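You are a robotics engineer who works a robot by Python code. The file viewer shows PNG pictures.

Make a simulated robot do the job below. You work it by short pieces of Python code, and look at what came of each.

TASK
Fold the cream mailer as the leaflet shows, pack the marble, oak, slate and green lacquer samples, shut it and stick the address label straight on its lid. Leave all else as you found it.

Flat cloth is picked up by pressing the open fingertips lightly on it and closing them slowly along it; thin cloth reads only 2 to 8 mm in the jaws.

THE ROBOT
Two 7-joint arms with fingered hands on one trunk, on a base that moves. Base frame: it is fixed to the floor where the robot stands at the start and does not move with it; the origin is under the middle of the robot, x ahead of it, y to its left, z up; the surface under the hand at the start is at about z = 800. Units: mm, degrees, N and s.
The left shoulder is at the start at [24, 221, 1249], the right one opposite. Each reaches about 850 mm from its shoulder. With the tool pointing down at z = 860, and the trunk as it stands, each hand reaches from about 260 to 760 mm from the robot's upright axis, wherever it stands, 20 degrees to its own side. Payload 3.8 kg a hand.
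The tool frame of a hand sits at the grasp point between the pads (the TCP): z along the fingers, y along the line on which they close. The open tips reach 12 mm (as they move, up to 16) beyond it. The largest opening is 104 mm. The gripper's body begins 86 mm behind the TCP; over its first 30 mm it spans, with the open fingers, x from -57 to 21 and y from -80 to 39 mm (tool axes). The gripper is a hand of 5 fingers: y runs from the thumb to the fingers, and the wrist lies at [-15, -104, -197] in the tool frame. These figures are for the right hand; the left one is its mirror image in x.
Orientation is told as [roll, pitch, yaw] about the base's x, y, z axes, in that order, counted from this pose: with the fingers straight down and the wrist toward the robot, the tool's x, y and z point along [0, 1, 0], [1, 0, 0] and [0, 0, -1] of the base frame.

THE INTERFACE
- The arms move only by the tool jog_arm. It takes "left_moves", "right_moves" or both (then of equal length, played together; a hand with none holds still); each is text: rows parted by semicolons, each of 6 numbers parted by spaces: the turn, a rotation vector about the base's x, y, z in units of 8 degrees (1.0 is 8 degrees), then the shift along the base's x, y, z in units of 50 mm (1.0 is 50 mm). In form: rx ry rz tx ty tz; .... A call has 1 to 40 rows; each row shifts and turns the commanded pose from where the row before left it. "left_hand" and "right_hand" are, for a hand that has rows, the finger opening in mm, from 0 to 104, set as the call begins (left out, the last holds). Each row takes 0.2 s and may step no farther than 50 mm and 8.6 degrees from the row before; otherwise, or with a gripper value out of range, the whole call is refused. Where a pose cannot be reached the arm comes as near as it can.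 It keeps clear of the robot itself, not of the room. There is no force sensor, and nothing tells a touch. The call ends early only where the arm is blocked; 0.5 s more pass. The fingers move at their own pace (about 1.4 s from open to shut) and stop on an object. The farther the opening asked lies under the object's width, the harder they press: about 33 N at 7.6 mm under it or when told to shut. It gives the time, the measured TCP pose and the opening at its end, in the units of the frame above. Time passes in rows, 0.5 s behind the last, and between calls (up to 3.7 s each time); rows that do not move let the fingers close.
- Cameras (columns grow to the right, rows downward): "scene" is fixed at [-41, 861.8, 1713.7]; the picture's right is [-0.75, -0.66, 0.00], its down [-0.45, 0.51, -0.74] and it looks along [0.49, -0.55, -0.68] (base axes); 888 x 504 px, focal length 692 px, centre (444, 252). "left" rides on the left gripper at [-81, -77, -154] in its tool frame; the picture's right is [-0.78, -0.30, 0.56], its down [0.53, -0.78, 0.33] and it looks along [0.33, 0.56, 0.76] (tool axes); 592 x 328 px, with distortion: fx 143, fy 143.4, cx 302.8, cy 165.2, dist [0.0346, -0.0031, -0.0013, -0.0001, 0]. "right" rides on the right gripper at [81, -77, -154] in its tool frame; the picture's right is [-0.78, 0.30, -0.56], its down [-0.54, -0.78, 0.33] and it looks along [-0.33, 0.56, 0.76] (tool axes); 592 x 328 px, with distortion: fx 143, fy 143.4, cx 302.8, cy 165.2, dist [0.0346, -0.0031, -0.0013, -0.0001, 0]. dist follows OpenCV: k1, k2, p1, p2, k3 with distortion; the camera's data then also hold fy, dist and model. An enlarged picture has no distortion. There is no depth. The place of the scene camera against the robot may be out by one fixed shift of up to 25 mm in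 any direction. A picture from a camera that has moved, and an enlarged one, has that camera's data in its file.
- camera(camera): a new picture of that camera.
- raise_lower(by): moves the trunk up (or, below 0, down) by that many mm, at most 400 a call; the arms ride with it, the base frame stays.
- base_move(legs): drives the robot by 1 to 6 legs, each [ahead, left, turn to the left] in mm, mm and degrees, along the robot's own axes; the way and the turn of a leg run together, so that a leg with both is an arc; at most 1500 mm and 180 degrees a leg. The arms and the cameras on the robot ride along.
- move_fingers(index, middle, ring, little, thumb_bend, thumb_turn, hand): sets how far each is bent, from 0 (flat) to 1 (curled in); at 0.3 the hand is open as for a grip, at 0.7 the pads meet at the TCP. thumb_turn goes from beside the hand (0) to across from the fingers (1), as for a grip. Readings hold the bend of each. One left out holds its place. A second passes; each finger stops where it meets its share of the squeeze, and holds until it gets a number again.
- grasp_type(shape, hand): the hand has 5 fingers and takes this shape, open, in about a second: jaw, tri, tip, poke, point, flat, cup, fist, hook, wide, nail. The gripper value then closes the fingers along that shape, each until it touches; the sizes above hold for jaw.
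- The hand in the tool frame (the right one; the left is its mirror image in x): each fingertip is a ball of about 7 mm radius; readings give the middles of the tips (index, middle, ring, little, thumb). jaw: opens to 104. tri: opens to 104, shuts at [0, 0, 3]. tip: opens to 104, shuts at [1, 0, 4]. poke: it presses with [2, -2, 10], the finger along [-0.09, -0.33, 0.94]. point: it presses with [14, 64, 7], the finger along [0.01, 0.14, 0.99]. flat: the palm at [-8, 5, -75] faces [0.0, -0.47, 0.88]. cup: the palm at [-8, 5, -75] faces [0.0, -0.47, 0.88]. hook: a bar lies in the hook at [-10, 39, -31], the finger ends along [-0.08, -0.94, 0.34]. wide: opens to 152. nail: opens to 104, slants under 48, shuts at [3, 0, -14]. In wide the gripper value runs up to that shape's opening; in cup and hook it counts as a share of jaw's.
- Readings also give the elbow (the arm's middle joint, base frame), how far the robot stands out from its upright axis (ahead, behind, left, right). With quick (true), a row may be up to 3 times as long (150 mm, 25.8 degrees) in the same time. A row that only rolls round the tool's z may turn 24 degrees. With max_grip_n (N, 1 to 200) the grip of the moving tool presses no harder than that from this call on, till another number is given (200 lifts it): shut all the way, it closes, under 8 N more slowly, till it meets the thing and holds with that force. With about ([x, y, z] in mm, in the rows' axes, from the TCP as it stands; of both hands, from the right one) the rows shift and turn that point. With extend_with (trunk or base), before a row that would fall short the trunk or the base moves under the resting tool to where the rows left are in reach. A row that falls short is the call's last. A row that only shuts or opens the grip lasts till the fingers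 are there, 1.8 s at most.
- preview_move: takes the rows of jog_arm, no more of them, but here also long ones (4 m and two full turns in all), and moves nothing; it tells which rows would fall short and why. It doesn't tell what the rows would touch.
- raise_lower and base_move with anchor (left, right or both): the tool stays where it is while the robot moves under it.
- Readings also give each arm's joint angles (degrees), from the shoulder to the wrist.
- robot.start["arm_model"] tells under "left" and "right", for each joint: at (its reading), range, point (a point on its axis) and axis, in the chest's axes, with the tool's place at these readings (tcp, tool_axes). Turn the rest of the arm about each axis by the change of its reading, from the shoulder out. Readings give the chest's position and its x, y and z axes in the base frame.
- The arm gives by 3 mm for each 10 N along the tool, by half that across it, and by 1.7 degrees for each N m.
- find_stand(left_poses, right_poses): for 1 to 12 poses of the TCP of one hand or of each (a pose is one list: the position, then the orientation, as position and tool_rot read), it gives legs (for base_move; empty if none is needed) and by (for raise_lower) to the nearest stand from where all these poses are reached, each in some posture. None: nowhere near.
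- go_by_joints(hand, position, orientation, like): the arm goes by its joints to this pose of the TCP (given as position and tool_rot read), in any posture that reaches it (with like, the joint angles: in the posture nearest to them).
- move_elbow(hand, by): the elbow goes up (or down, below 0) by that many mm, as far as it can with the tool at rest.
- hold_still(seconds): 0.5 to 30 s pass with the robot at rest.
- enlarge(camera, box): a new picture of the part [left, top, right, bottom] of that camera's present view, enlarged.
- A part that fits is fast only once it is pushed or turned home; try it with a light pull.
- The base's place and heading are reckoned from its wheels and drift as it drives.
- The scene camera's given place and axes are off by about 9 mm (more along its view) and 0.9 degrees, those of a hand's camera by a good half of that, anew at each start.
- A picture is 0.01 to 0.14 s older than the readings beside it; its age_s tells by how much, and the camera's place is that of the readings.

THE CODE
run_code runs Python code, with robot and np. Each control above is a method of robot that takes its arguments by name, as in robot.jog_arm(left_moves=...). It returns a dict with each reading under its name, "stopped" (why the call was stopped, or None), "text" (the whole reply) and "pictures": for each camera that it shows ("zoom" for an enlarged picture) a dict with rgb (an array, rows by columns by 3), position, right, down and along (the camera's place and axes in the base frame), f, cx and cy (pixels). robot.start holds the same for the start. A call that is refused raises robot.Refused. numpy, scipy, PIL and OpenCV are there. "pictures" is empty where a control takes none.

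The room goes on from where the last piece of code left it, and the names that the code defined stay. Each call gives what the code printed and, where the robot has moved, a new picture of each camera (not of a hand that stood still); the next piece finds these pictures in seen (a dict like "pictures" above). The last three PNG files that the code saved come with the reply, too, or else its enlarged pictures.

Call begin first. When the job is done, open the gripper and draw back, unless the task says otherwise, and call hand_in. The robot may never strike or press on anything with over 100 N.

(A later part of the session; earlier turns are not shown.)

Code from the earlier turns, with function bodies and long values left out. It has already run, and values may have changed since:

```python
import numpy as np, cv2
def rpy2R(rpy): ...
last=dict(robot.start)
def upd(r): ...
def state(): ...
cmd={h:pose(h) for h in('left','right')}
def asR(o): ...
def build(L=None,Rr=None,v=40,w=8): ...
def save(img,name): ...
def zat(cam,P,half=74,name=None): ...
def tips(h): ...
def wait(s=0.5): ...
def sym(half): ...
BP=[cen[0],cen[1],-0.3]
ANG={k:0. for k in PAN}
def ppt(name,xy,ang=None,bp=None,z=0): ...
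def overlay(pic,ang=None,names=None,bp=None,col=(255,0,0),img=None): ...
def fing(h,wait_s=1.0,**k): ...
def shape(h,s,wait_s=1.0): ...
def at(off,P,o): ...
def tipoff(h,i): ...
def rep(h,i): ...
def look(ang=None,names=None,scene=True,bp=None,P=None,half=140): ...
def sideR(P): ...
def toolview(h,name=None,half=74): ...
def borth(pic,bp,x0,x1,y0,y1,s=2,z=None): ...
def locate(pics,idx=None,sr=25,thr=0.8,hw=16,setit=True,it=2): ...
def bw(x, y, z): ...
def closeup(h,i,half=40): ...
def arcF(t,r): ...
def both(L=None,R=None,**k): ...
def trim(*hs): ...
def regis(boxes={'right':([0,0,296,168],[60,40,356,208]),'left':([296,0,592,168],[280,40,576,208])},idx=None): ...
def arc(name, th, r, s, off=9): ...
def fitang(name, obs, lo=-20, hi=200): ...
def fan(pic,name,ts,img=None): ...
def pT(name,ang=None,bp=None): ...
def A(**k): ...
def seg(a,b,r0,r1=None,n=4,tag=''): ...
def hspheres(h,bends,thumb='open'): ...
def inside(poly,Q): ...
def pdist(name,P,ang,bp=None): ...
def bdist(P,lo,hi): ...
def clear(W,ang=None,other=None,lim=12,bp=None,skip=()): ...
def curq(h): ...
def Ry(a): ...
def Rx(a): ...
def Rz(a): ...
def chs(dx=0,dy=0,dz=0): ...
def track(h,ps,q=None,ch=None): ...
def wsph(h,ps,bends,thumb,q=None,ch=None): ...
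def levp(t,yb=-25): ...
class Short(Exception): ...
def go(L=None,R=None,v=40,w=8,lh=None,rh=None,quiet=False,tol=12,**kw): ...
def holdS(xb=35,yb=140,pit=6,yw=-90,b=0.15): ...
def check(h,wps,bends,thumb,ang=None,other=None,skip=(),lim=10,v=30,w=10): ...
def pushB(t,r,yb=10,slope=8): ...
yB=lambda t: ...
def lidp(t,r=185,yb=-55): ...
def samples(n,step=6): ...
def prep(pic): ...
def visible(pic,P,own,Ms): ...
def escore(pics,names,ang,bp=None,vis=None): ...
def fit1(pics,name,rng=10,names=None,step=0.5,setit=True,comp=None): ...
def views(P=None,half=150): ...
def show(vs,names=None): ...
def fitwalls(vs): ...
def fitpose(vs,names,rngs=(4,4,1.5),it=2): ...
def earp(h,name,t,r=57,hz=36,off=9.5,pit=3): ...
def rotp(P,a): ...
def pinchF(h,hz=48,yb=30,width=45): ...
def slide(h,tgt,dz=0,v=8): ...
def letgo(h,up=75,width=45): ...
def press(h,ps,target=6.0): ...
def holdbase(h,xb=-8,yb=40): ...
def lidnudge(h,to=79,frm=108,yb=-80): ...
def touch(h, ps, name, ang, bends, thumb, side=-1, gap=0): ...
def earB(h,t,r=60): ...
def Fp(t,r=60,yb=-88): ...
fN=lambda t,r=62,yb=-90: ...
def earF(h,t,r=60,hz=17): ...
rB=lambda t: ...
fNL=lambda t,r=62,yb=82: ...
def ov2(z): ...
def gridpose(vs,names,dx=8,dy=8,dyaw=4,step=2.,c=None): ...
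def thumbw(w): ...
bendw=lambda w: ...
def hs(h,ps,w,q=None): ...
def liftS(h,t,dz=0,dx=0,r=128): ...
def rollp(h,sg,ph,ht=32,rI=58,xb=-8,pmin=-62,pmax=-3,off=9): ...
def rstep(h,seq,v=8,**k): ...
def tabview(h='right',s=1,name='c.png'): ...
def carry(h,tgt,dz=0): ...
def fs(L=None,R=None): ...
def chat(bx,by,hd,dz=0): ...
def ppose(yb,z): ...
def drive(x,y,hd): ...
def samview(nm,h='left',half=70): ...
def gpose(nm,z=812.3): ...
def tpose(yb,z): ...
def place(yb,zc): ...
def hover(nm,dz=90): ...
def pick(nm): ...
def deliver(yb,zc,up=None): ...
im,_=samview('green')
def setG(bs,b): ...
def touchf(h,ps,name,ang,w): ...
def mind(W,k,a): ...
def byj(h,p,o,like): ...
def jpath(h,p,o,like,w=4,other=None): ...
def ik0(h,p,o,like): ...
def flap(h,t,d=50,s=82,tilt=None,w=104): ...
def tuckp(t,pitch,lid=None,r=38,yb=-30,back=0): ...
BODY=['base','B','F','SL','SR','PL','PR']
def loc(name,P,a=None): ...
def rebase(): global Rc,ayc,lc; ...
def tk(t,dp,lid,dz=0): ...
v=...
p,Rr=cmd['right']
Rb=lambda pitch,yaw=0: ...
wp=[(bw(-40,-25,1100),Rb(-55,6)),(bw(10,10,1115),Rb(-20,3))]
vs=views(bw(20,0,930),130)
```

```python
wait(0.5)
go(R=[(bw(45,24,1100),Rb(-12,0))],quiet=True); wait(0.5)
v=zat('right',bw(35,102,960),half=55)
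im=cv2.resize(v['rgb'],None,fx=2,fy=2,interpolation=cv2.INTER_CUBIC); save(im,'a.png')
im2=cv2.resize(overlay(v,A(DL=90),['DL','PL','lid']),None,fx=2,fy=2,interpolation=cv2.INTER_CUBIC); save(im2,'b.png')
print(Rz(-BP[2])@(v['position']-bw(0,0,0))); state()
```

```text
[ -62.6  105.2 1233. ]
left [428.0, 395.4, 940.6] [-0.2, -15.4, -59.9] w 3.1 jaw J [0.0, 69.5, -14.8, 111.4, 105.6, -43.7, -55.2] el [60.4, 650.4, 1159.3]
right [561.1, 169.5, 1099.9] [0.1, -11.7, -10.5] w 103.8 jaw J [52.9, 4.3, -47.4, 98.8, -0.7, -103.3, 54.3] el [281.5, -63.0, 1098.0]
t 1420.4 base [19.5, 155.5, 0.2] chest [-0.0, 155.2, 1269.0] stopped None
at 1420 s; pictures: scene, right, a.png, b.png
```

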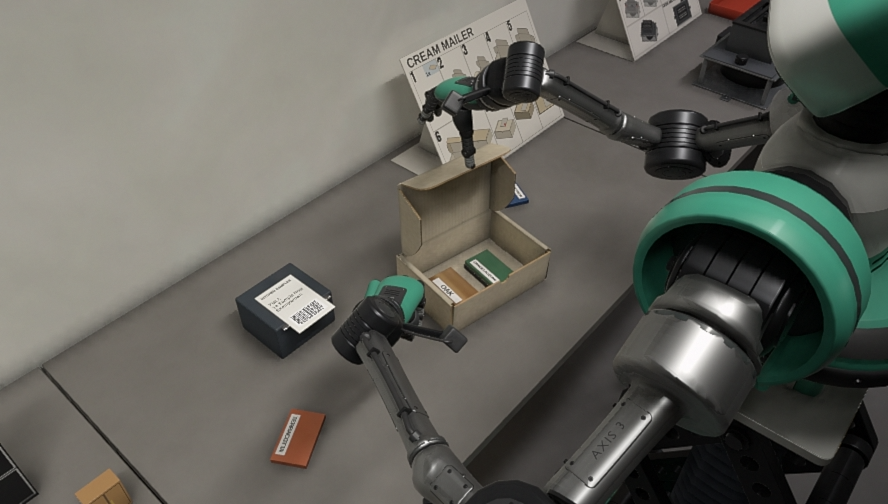

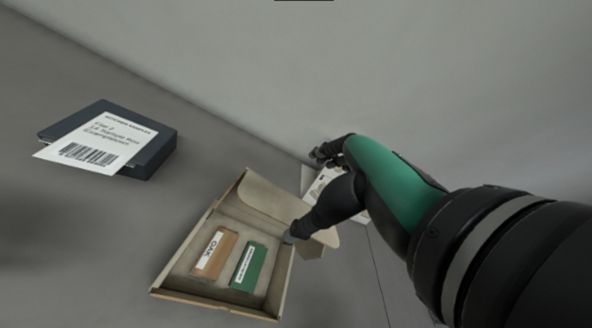

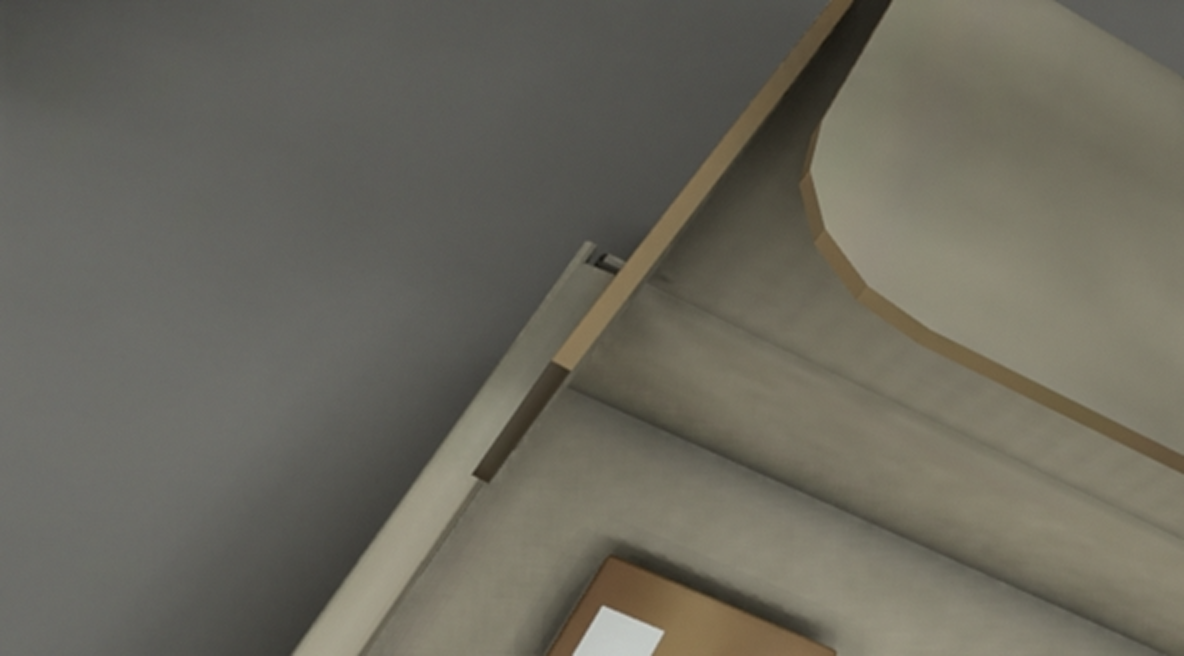

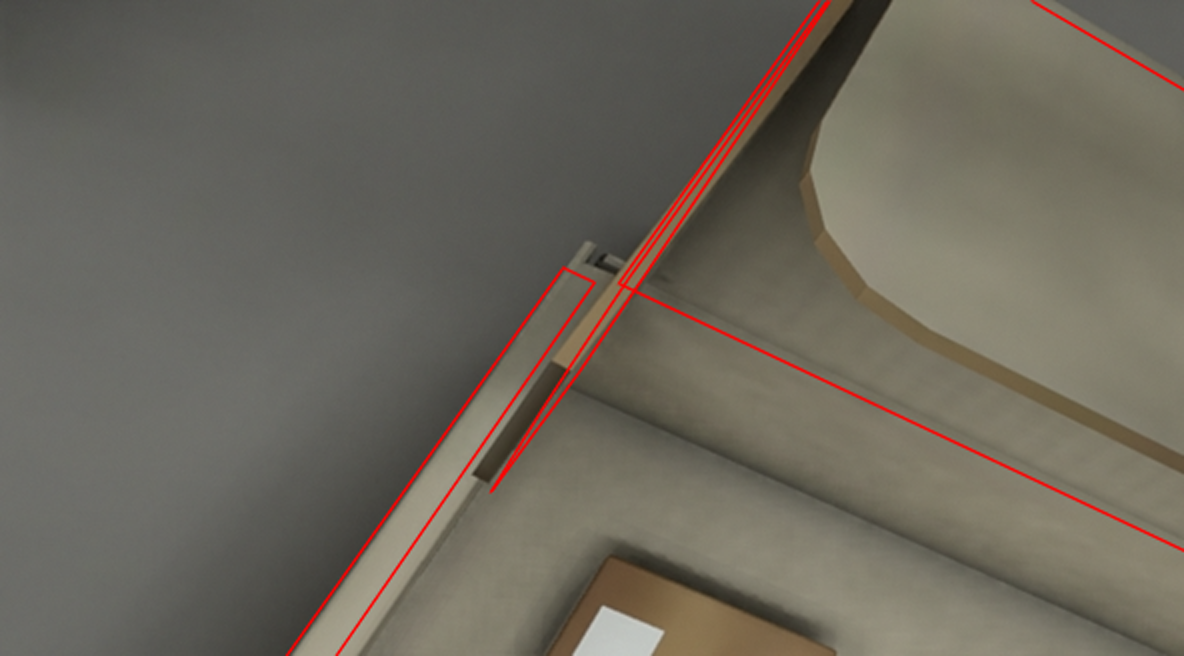

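```python
BP[:]=[510.8,153,-10.3]; ANG['DL']=87; ANG['DR']=89; ANG['lid']=-2; ANG['T']=75.5
def AL(al,t=None): return A(lid=180-ANG['B']-al,T=ANG['T'] if t is None else t)
def lidp(al,s,pitch,w,gap=0,yb=0):
    a=AL(al); P=ppt('lid',[151+s,yb-11],a,z=-2-7.5-gap)[0]
    return at([-11,w/2+6.5,4],P,Rb(pitch)),a
W1=92
PL_=[(92.5,130,-8,10),(92.5,130,-8,0),(80,124,-6,0),(65,116,-3,0),(52,109,0,0),(42,105,0,0)]
q=curq('right')
for al,s,pt,g in PL_:
    ps,a=lidp(al,s,pt,W1,g); q,e,m=track('right',[ps],q)[0]
    W=hs('right',ps,W1,q)
    print(al,ps[0],q,round(m),clear(W,a,lim=12))
    k=[i for i,n in enumerate(W[0]) if n in('thb','thbT','thenar','palm')]
    print('     thumb-T',mind(([W[0][i] for i in k],W[1][k],W[2][k]),'T',a)[:2])
```

```text
92.5 [ 558.3  144.4 1002.5] [ 44.9  11.7 -50.7  98.3   1.3 -93.9  58.7] 21 lid:litT -7, T:lit -7
     thumb-T (np.float64(2.1843566898510236), 'thenar')
92.5 [ 548.5  146.2 1003. ] [ 45.7  13.2 -53.  100.3   2.7 -95.2  61.1] 20 lid:rng -8, T:lit -7
     thumb-T (np.float64(12.183751792468705), 'thenar')
80 [521.5 151.1 998.9] [ 45.8  14.8 -55.7 104.3   5.3 -98.6  64.4] 16 lid:rng -5, T:lit -7
     thumb-T (np.float64(7.651523719372866), 'thb')
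65 [493.8 156.1 986.8] [  46.4   16.7  -59.3  107.2    9.3 -101.    68.8] 14 lid:litT -6, T:lit -4
     thumb-T (np.float64(3.2833155149150617), 'thb')
52 [475.1 159.5 971.9] [  48.8   18.9  -63.8  108.2   14.8 -101.2   73.9] 14 lid:rngT -1, T:thbT 2
     thumb-T (np.float64(2.2023340491558834), 'thbT')
42 [463.4 161.6 957.4] [ 51.4  21.  -69.6 109.3  17.2 -99.7  79.4] 15 lid:rngT 0, T:thbT 10
     thumb-T (np.float64(9.5072249310738), 'thbT')
at 1420 s; pictures: none, as the robot has not moved
```

```python
print(last['right_bend'])
TB={}
for tb,fb in [(0.56,0.5),(0.48,0.44),(0.40,0.40),(0.28,0.36)]:
    fing('right',0.5,index=fb,middle=fb,ring=0.12,little=0.05,thumb_bend=tb)
    TB[tb]=np.array(last['right_fingertips'])
```

```text
[0.3, 0.3, 0.3, 0.3, 0.3, 0.97]
right [0.49, 0.5, 0.12, 0.02, 0.54, 0.97] [[6.2, 34.5, 3.9], [-10.8, 33.0, 3.8], [-30.8, 83.1, -11.4], [-51.1, 75.3, -34.0], [5.1, -26.8, 2.7]]
right [0.44, 0.44, 0.12, 0.05, 0.58, 0.97] [[6.3, 41.0, 4.0], [-11.4, 41.1, 4.1], [-30.8, 83.1, -11.4], [-51.9, 73.6, -32.4], [3.7, -37.5, 3.2]]
right [0.4, 0.4, 0.12, 0.05, 0.39, 0.97] [[6.0, 45.5, 3.9], [-10.6, 45.7, 4.5], [-30.8, 83.1, -11.4], [-51.9, 73.6, -32.4], [2.5, -47.9, 3.1]]
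right [0.36, 0.36, 0.12, 0.05, 0.24, 0.97] [[5.7, 51.0, 3.8], [-10.8, 51.7, 4.0], [-30.8, 83.1, -11.4], [-51.9, 73.6, -32.4], [0.2, -60.4, 1.1]]
at 1427 s; pictures: scene, right
```

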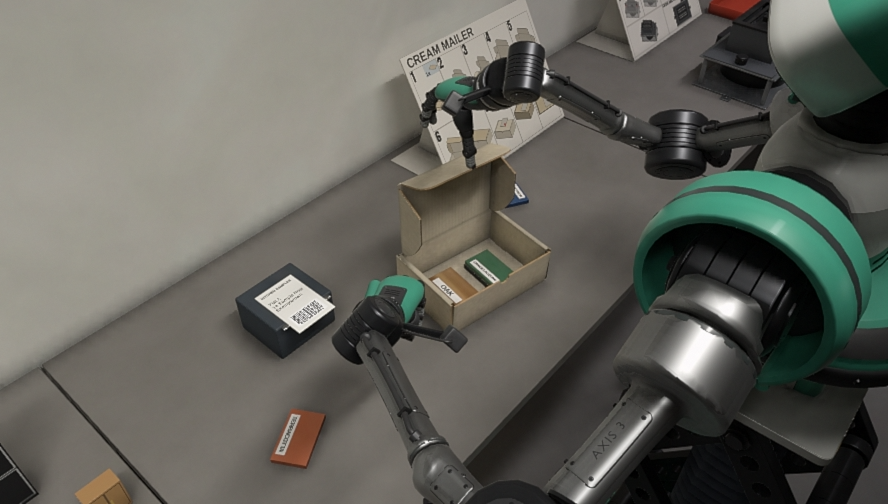

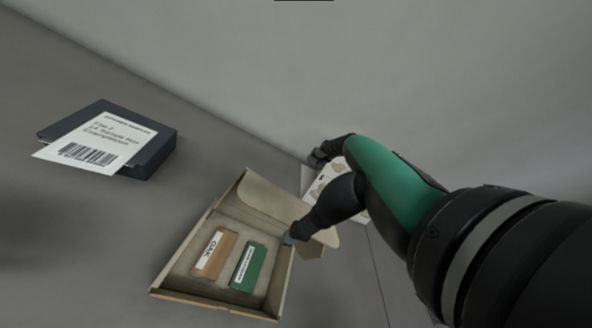

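```python
BN=[0.36,0.36,0.12,0.05]
def thy(y):
    f=(-y-8)/51.; return thumbw(104*f)
FO=np.array([-2.5,51.3,4.0])
def lidp(al,s,pitch,gap=0,yb=-4):
    a=AL(al); P=ppt('lid',[151+s,yb],a,z=-2-7.3-gap)[0]
    return at(FO,P,Rb(pitch)),a
PL_=[(92.5,133,-5,7),(92.5,133,-5,0),(80,126,-4,0),(65,117,-3,0),(52,109,-2,0),(42,105,-2,0)]
q=curq('right')
for al,s,pt,g in PL_:
    ps,a=lidp(al,s,pt,g); q,e,m=track('right',[ps],q)[0]
    W=wsph('right',ps,BN,thy(-60),q)
    print(al,ps[0],q,round(m),clear(W,a,lim=12))
    k=[i for i,n in enumerate(W[0]) if n in('thb','thbT','thenar','palm')]
    print('     thumb-T',mind(([W[0][i] for i in k],W[1][k],W[2][k]),'T',a)[:2])
p0=lidp(*PL_[0])[0]
check('right',[(p0[0]+[0,0,70],p0[1]),p0],BN,thy(-60),lim=6,v=10)
```

```text
92.5 [ 556.1  143.2 1008.5] [ 46.7  11.5 -50.   97.5   5.2 -96.   58.1] 19 lid:idx 3, T:idx 3
     thumb-T (np.float64(5.392741417417778), 'thenar')
92.5 [ 549.2  144.5 1008.8] [ 48.9  13.8 -53.5  98.9   8.2 -96.6  61.6] 18 lid:idx -4, T:idx -4
     thumb-T (np.float64(11.853272770972037), 'thenar')
80 [ 521.8  149.5 1002.7] [ 50.   16.6 -58.1 103.5  11.4 -99.1  67. ] 16 lid:idx -2, T:idx -2
     thumb-T (np.float64(10.16831622437754), 'thb')
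65 [494.1 154.5 987.7] [  51.1   19.3  -63.8  107.4   14.1 -100.1   73.2] 15 lid:idxT -0, T:idx 6
     thumb-T (np.float64(7.097681730465158), 'thb')
52 [475.8 157.8 970. ] [ 53.   21.4 -69.3 109.1  16.9 -99.4  78.8] 16 lid:idxT -0, T:thbT 7
     thumb-T (np.float64(6.87611563483374), 'thbT')
42 [464.1 160.  955.4] [ 55.1  22.7 -74.5 110.   18.2 -98.2  83.6] 17 lid:midT -0, T:thbT 10
     thumb-T (np.float64(10.456440709704232), 'thbT')
   8 / 11 [ 556.1  143.2 1028.5] lid:idxT 6, T:idxT 6
   9 / 11 [ 556.1  143.2 1018.5] lid:idx 4, T:idx 4
   10 / 11 [ 556.1  143.2 1008.5] lid:idx 3, T:idx 3
at 1427 s; pictures: none, as the robot has not moved
```

```python
def tob(P): return (np.atleast_2d(P)-bw(0,0,0))@Rz(BP[2])
def campos(h,ps=None):
    p,Rr=cmd[h] if ps is None else ps; return p+asR(Rr)@np.array([81 if h=='right' else -81,-77,-154.])
print(tob(campos('left')))
Lv=(cmd['left'][0]+Rz(BP[2])@np.array([-84-tob(campos('left'))[0,0],-10,-40]),cmd['left'][1])
print(Lv[0]); check('left',[Lv],bendw(4),thumbw(4),lim=35)
```

```text
[[-263.8  258.2 1068.8]]
[599.8 353.8 900. ]
   5 / 7 [574.8 359.8 905.7] disp:rngT 27
   6 / 7 [599.8 353.8 900. ] disp:thbT 22
at 1427 s; pictures: none, as the robot has not moved
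```

```python
Lv=(np.array([490,385,895.]),rpy2R([0,-5,-50])); print(tob(campos('left',Lv)))
check('left',[Lv],bendw(4),thumbw(4),lim=35)
go(L=[Lv],quiet=True)
go(R=[(p0[0]+[0,0,70],p0[1])],quiet=True,max_grip_n=45); trim('right')
print(last['right_fingertips'])
go(R=[p0],v=15,quiet=True)
go(R=[lidp(*x)[0] for x in PL_[1:4]],v=10,quiet=True); wait(0.5); state()
ANG['lid']=180-89.5-65
vs=views(bw(0,0,920),150); fitpose(vs,BODY,rngs=(4,3,1.5),it=2)
print(fit1(vs,'lid',6,['lid','T','DL','DR']),fit1(vs,'T',8)); show(vs)
```

```text
[[-183.   219.8 1041.7]]
[[5.7, 51.0, 3.8], [-10.8, 51.7, 4.0], [-30.9, 84.5, -10.7], [-51.9, 73.6, -32.4], [0.2, -60.4, 1.1]]
left [493.0, 385.5, 895.9] [-0.1, -5.3, -50.0] w 3.1 jaw J [21.8, 55.4, -32.1, 100.2, 77.6, -50.6, -31.8] el [119.1, 609.8, 1108.7]
right [491.7, 151.5, 990.1] [-0.4, -3.1, -10.3] w 98.2 fingers J [45.6, 16.6, -58.3, 107.9, 8.5, -101.9, 67.6] el [249.0, -125.5, 1071.8]
t 1434.6 base [19.4, 155.5, 0.2] chest [0.1, 156.4, 1269.7] stopped None
pose [510.6 152.4 -10.2]
(22.5, 1.5) (72.5, 1.7)
at 1435 s; pictures: scene, right, left, a.png, b.png
```

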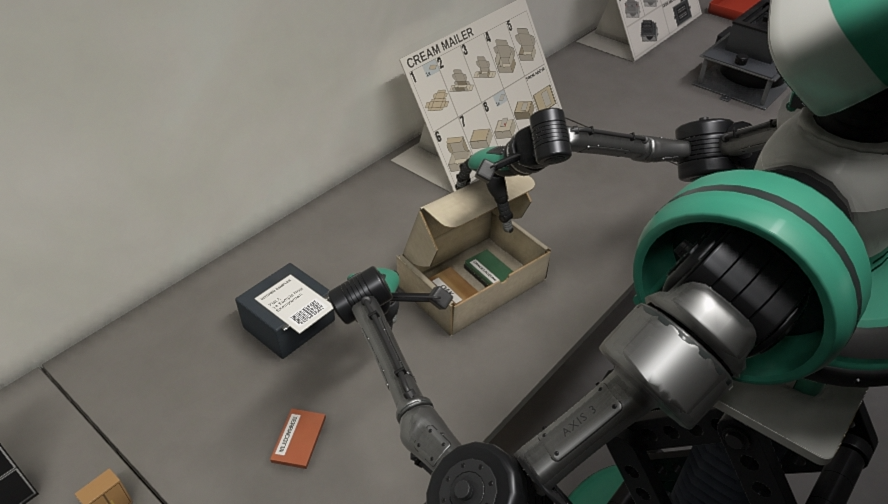

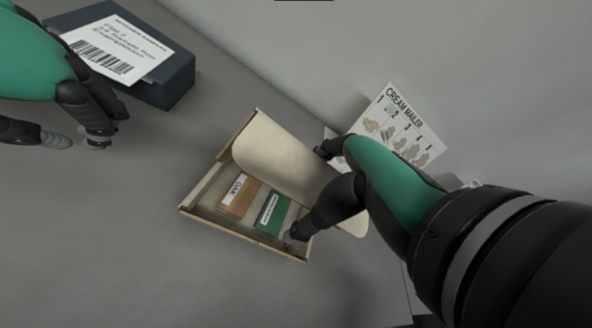

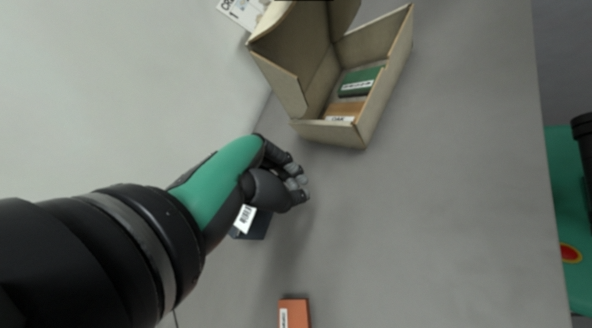

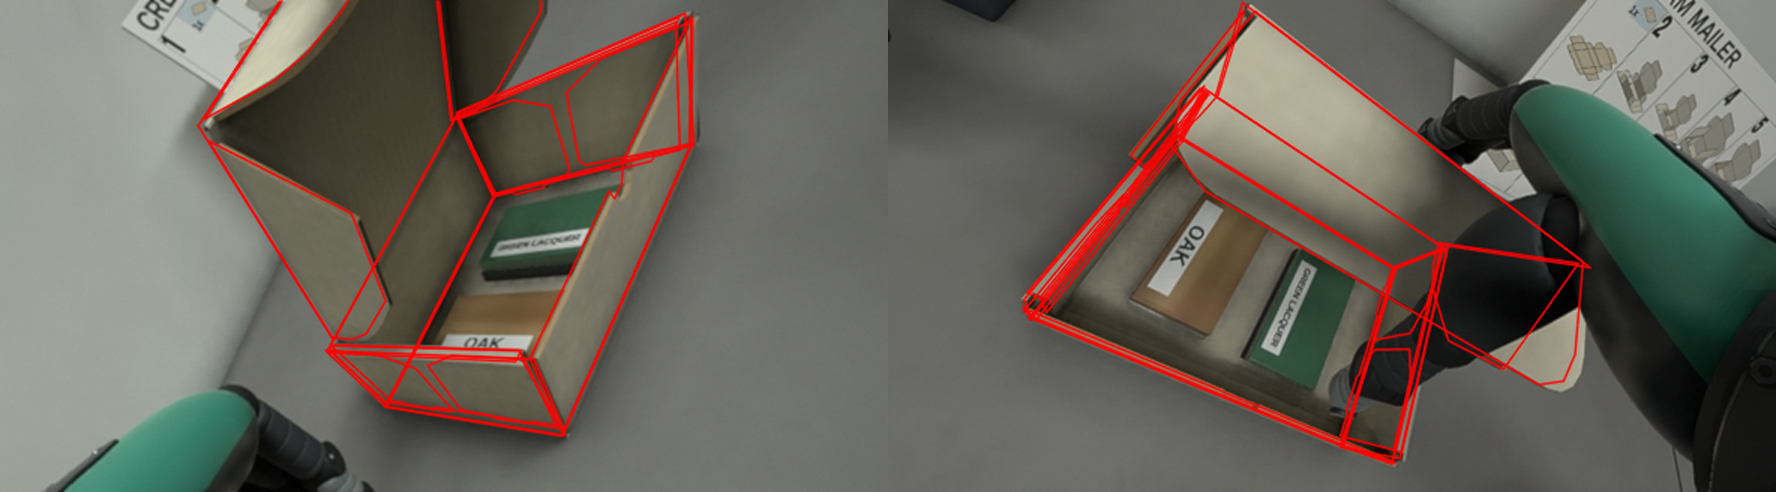

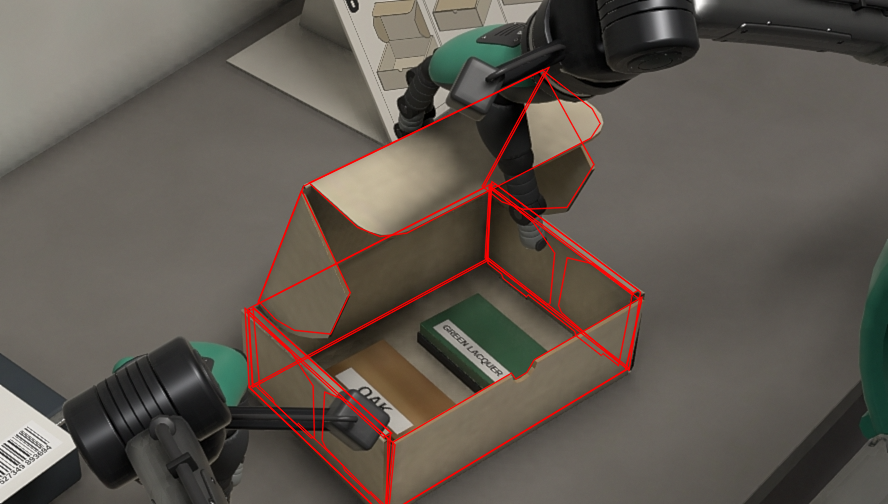

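```python
go(R=[lidp(*x)[0] for x in PL_[4:6]],v=6,quiet=True); wait(0.5); state(); print(last['right_fingertips'])
ANG['lid']=180-89.5-45
vs=views(bw(0,0,900),150); fitpose(vs,BODY,rngs=(4,3,1.5),it=2)
print(fit1(vs,'lid',8,['lid','T','DL','DR']),fit1(vs,'T',8)); show(vs)
v=zat('left',bw(20,104,880),half=55); save(cv2.resize(v['rgb'],None,fx=1.5,fy=1.5,interpolation=cv2.INTER_CUBIC),'c.png')
```

```text
left [493.1, 385.4, 895.9] [-0.1, -5.3, -50.0] w 3.1 jaw J [21.8, 55.4, -32.1, 100.3, 77.6, -50.6, -31.8] el [122.8, 609.9, 1109.9]
right [461.9, 156.6, 958.8] [-0.3, -1.9, -10.4] w 96.2 fingers J [42.0, 18.2, -61.7, 110.9, 6.7, -101.7, 71.4] el [236.0, -130.5, 1057.8]
t 1437.6 base [19.5, 155.5, 0.2] chest [-1.2, 155.0, 1269.9] stopped None
[[7.3, 49.9, 5.3], [-10.7, 51.5, 3.1], [-30.9, 84.5, -10.7], [-51.9, 73.6, -32.4], [0.2, -60.4, 1.1]]
pose [510.6 152.6 -10.2]
(47.5, 1.9) (69.0, 1.3)
at 1438 s; pictures: scene, right, a.png, b.png, c.png
```

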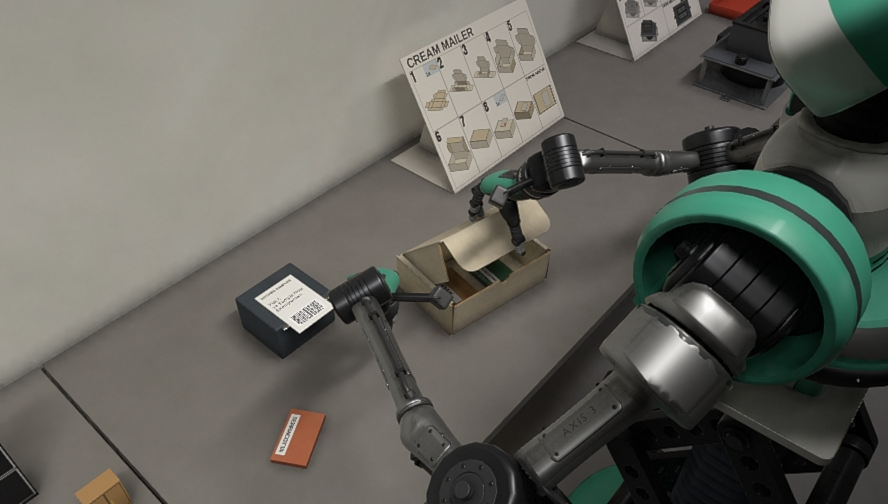

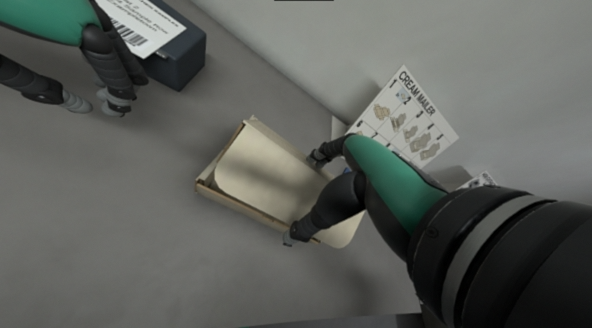

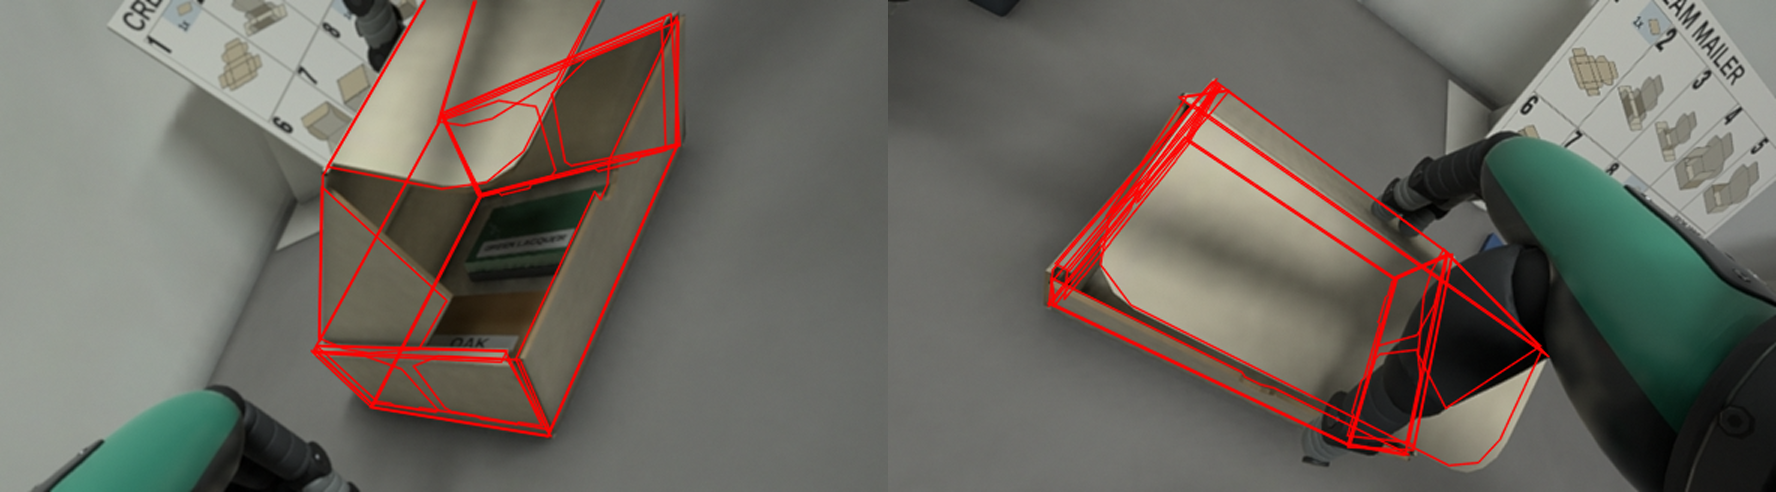

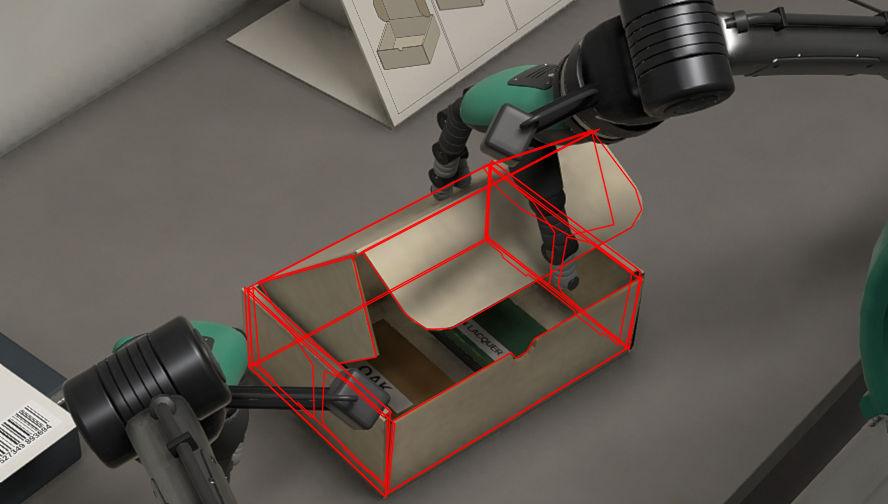

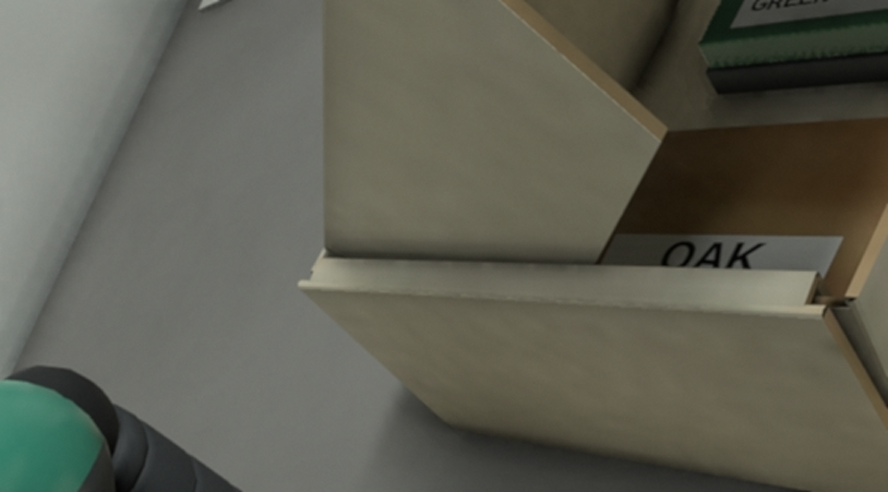

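```python
ANG['T']=70; ANG['DL']=90
print('lid',loc('lid',tips('right'))[:2],'T',loc('T',tips('right'))[4])
def corner(al,t,s=104,r=46,yb=-4):
    a=AL(al,t)
    Fp=ppt('lid',[151+s,yb],a,z=-2-7.3)[0]; Tp=ppt('T',[300+r,yb],a,z=-2-7.5)[0]
    d=tob(Fp)[0]-tob(Tp)[0]; D=np.hypot(d[0],d[2]); pitch=-np.degrees(np.arctan2(d[2],d[0]))+0.7
    ps=at(FO,Fp,Rb(pitch)); ty=51.3-D; tb=np.interp(ty,[-60.4,-47.9,-37.5,-26.8,-8],[0.28,0.40,0.48,0.56,0.70])
    return ps,a,pitch,ty,tb
q=curq('right')
for al,t in [(43,70),(40,82),(36,93),(32,103),(27,104),(22,102)]:
    ps,a,pt,ty,tb=corner(al,t); q,e,m=track('right',[ps],q)[0]
    tip=tob(ppt('T',[369,0],a,z=-2))[0]; ft=tob(ppt('F',[-150,40],a,z=0))[0]
    print(al,t,ps[0],round(pt,1),round(ty,1),round(tb,3),round(m),'tip',tip[[0,2]],'Ftop',ft[[0,2]],clear(wsph('right',ps,BN,thy(ty),q),a,lim=8))
```

```text
lid [[259.4   2.4  -7. ]
 [259.9 -15.6  -9.7]] T [378.6  -4.3 -15.5]
43 70 [467.1 158.9 965.3] 8.4 -32.9 0.515 14 tip [-94.3 948. ] Ftop [-80.2 875.7] lid:midT -1, T:thbT -1
40 82 [462.  159.8 953.4] -0.7 -28.4 0.548 17 tip [-89.4 927.1] Ftop [-80.2 875.7] lid:midT -0, T:thbT -1
36 93 [457.3 160.7 939.4] -10.3 -23.5 0.584 17 tip [-82.3 907.1] Ftop [-80.2 875.7] lid:midT -0, T:thbT -1
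32 103 [454.3 161.2 925.7] -19.3 -18.5 0.622 19 tip [-73.1 890.8] Ftop [-80.2 875.7] lid:midT -0, T:thbT -0
27 104 [450.8 161.9 913.5] -24.8 -18.0 0.626 23 tip [-72.6 877.4] Ftop [-80.2 875.7] lid:midT -0, T:thbT -0
22 102 [447.8 162.4 902.2] -28.8 -19.0 0.618 29 tip [-74.5 864.8] Ftop [-80.2 875.7] F:thbT 7, lid:midT -0, T:thbT -0
at 1438 s; pictures: none, as the robot has not moved
```

```python
def thumb(tb):
    upd(robot.move_fingers(hand='right',thumb_bend=float(tb)))
def look(al,t):
    global vs
    ANG['lid']=180-ANG['B']-al; ANG['T']=t
    vs=views(bw(-20,0,900),140); fitpose(vs,BODY,rngs=(5,3,2),it=2)
    l=fit1(vs,'lid',6,['lid','DL','DR','T']); tt=fit1(vs,'T',12)
    print('alpha',180-ANG['B']-ANG['lid'],l,'T',tt); show(vs)
    print(last['right_fingertips'],'\nlid',loc('lid',tips('right'))[:2],'T',loc('T',tips('right'))[4])
ps,a,pt,ty,tb=corner(42,72,s=106,r=45)
go(R=[ps],v=6,w=3,quiet=True); thumb(tb-0.01)
for al,t in [(41,77),(40,82),(38,88),(36,93)]:
    ps,a,pt,ty,tb=corner(al,t,s=106,r=45)
    thumb(tb); go(R=[ps],v=5,w=2.5,quiet=True); print(ty,last['right_fingertips'][4])
wait(0.5); look(36,93)
```

```text
-28.0352314063268 [6.3, -23.6, 2.8]
-26.144940323884498 [6.5, -26.1, 4.0]
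-23.682507130584753 [4.4, -28.1, 3.9]
-21.47333924682124 [6.3, -22.9, 4.2]
pose [510.2 150.4 -10.2]
alpha 32.0 (58.5, 1.9) T (92.5, 1.8)
[[6.5, 50.7, 5.3], [-10.9, 50.7, 3.7], [-30.9, 84.5, -10.7], [-51.9, 73.6, -32.4], [6.3, -22.9, 4.2]] 
lid [[258.8   3.3 -15.7]
 [260.1 -14.1 -16.9]] T [333.8   3.5 -16.1]
at 1451 s; pictures: scene, right, a.png, b.png
```

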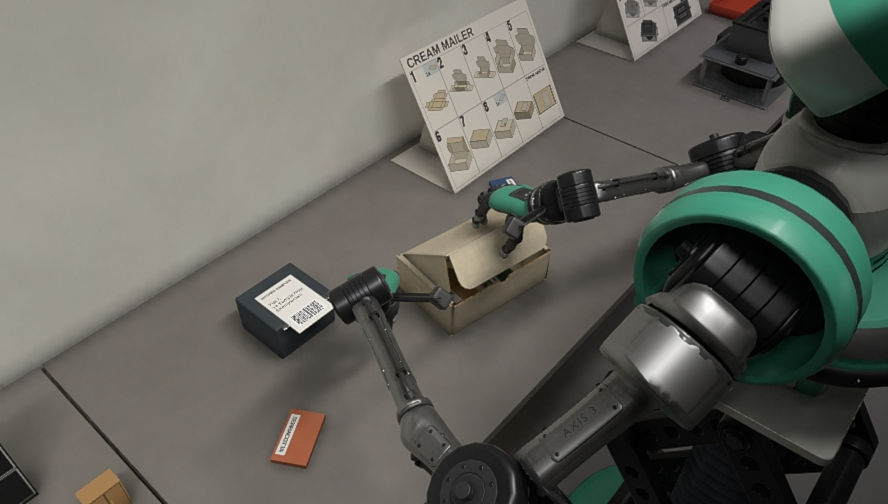

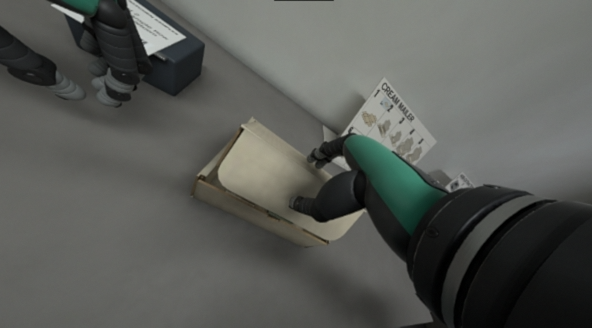

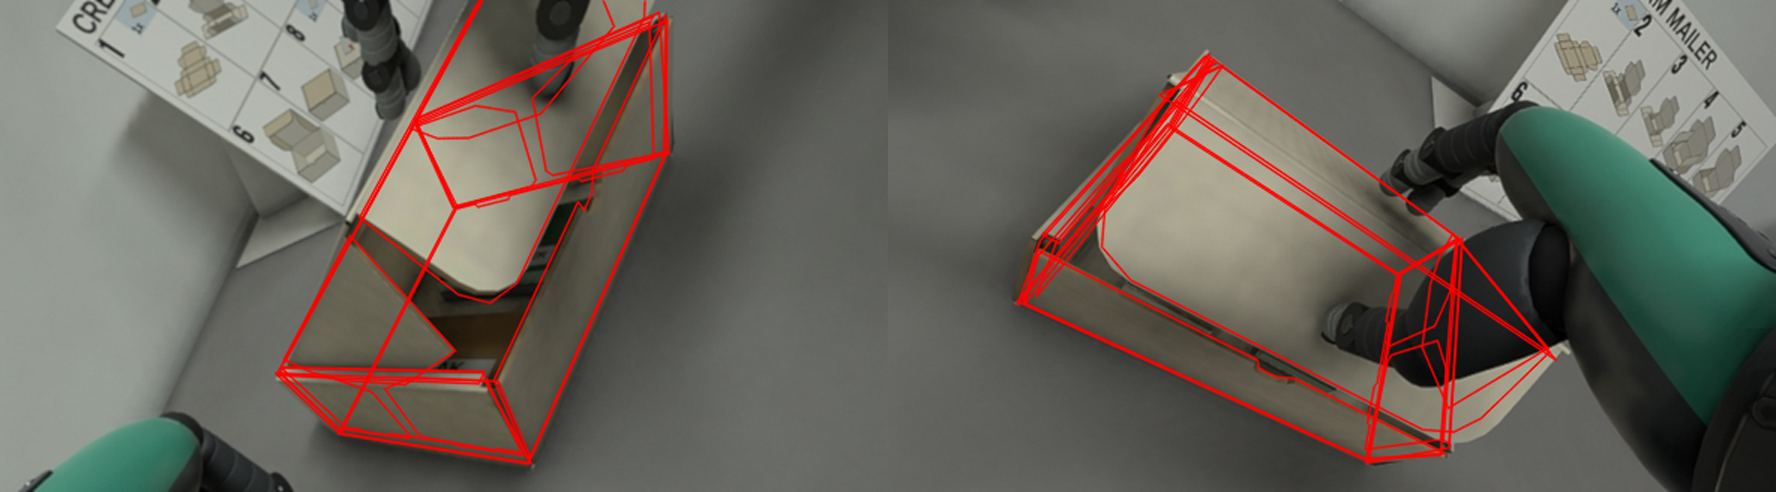

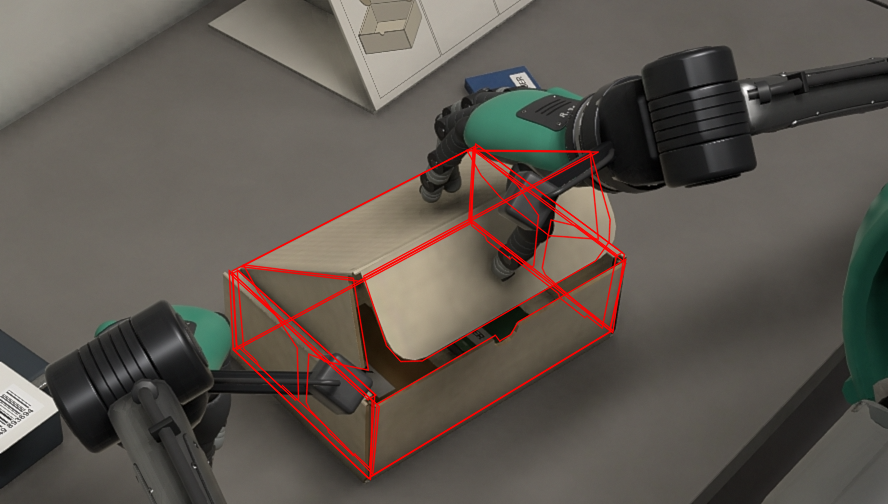

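```python
def fit2(vs,al0,t0,ra=5,rt=10):
    a=AL(al0,t0); _,V=escore(vs,['lid','T','DL'],a); B=[]
    for al in np.arange(al0-ra,al0+ra+.1,0.7):
        for t in np.arange(t0-rt,t0+rt+.1,1.25):
            B.append((escore(vs,['lid','T','DL'],AL(al,t),vis=V)[0],al,t))
    B.sort(reverse=True); return [tuple(np.round(b,1)) for b in B[:3]]
BP[:]=[510.6,152.6,-10.2]
for v in vs: print(np.array(fit2([v],34,92)).tolist())
b=fit2(vs,34,92); print(np.array(b).tolist()); ANG.update(AL(b[0][1],b[0][2])); show(vs,['lid','T','F','DL'])
print('lid',loc('lid',tips('right'))[:2],'T',loc('T',tips('right'))[4], 'tip',tob(ppt('T',[369,0],z=-2)))
```

```text
[[26.1, 33.2, 85.8], [25.4, 33.2, 87.0], [25.3, 32.5, 88.2]]
[[29.9, 35.3, 83.2], [27.8, 34.6, 85.8], [27.7, 35.3, 82.0]]
[[35.8, 33.9, 85.8], [34.8, 33.9, 84.5], [34.5, 33.9, 87.0]]
[[80.7, 33.2, 88.2], [79.8, 33.2, 89.5], [78.5, 32.5, 90.8]]
lid [[259.1   1.1 -13.4]
 [260.3 -16.3 -14.6]] T [338.2   1.3 -12.7] tip [[-88.4   0.  902.4]]
at 1451 s; pictures: a.png, b.png
```

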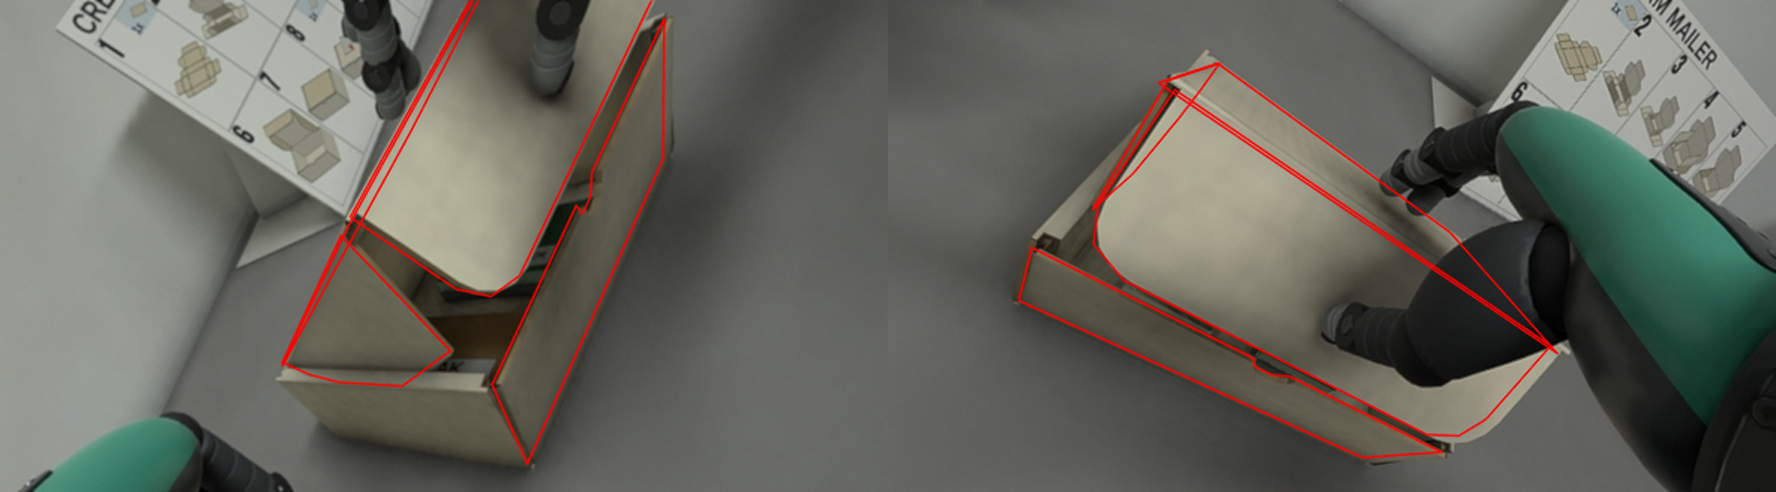

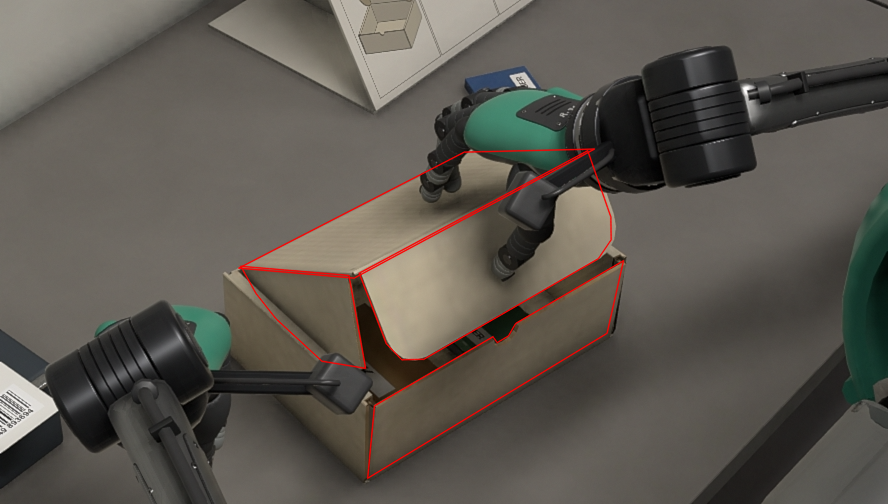

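```python
for al,t in [(34,90),(34,95),(33.5,100),(33,105)]:
    ps,a,pt,ty,tb=corner(al,t,s=108,r=42)
    go(R=[ps],v=4,w=2,quiet=True); thumb(tb-0.008); print(round(pt,1),round(ty,1),last['right_fingertips'][4],last['right_fingertips'][:2])
wait(0.5)
def look(al,t):
    global vs
    ANG.update(AL(al,t)); vs=views(bw(-20,0,900),140); b0=list(BP); fitpose(vs,BODY,rngs=(6,0.1,2),it=2)
    for v in vs: print(np.array(fit2([v],al,t)[:1]).tolist(),end=' ')
    b=fit2(vs,al,t); print(np.array(b).tolist()); ANG.update(AL(b[0][1],b[0][2])); show(vs,['lid','T','F','DL'])
    print('lid',loc('lid',tips('right'))[:2],'T',loc('T',tips('right'))[4], 'tip',tob(ppt('T',[369,0],z=-2)))
look(33,101)
```

```text
-10.8 -19.3 [6.9, -15.8, 4.2] [[6.8, 54.7, 3.2], [-11.2, 53.3, 2.9]]
-13.3 -17.2 [6.4, -6.2, -0.1] [[5.5, 51.9, 4.1], [-10.1, 50.7, 3.9]]
-16.4 -14.9 [3.9, -16.0, 3.7] [[5.5, 51.9, 4.1], [-10.9, 51.3, 4.2]]
-19.4 -12.6 [6.6, -13.1, 2.5] [[6.4, 51.3, 3.6], [-10.4, 51.9, 4.5]]
pose [515.9 152.4 -10.2]
[[23.3, 30.1, 91.0]] [[30.0, 28.0, 101.0]] [[30.6, 30.8, 91.0]] [[70.7, 30.8, 91.0], [68.2, 30.8, 92.2], [67.6, 31.5, 91.0]]
lid [[265.3   2.3 -11.5]
 [265.5 -14.7 -11.5]] T [341.5   1.3 -11.7] tip [[-86.5  -0.  893.7]]
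at 1460 s; pictures: scene, right, a.png, b.png
```

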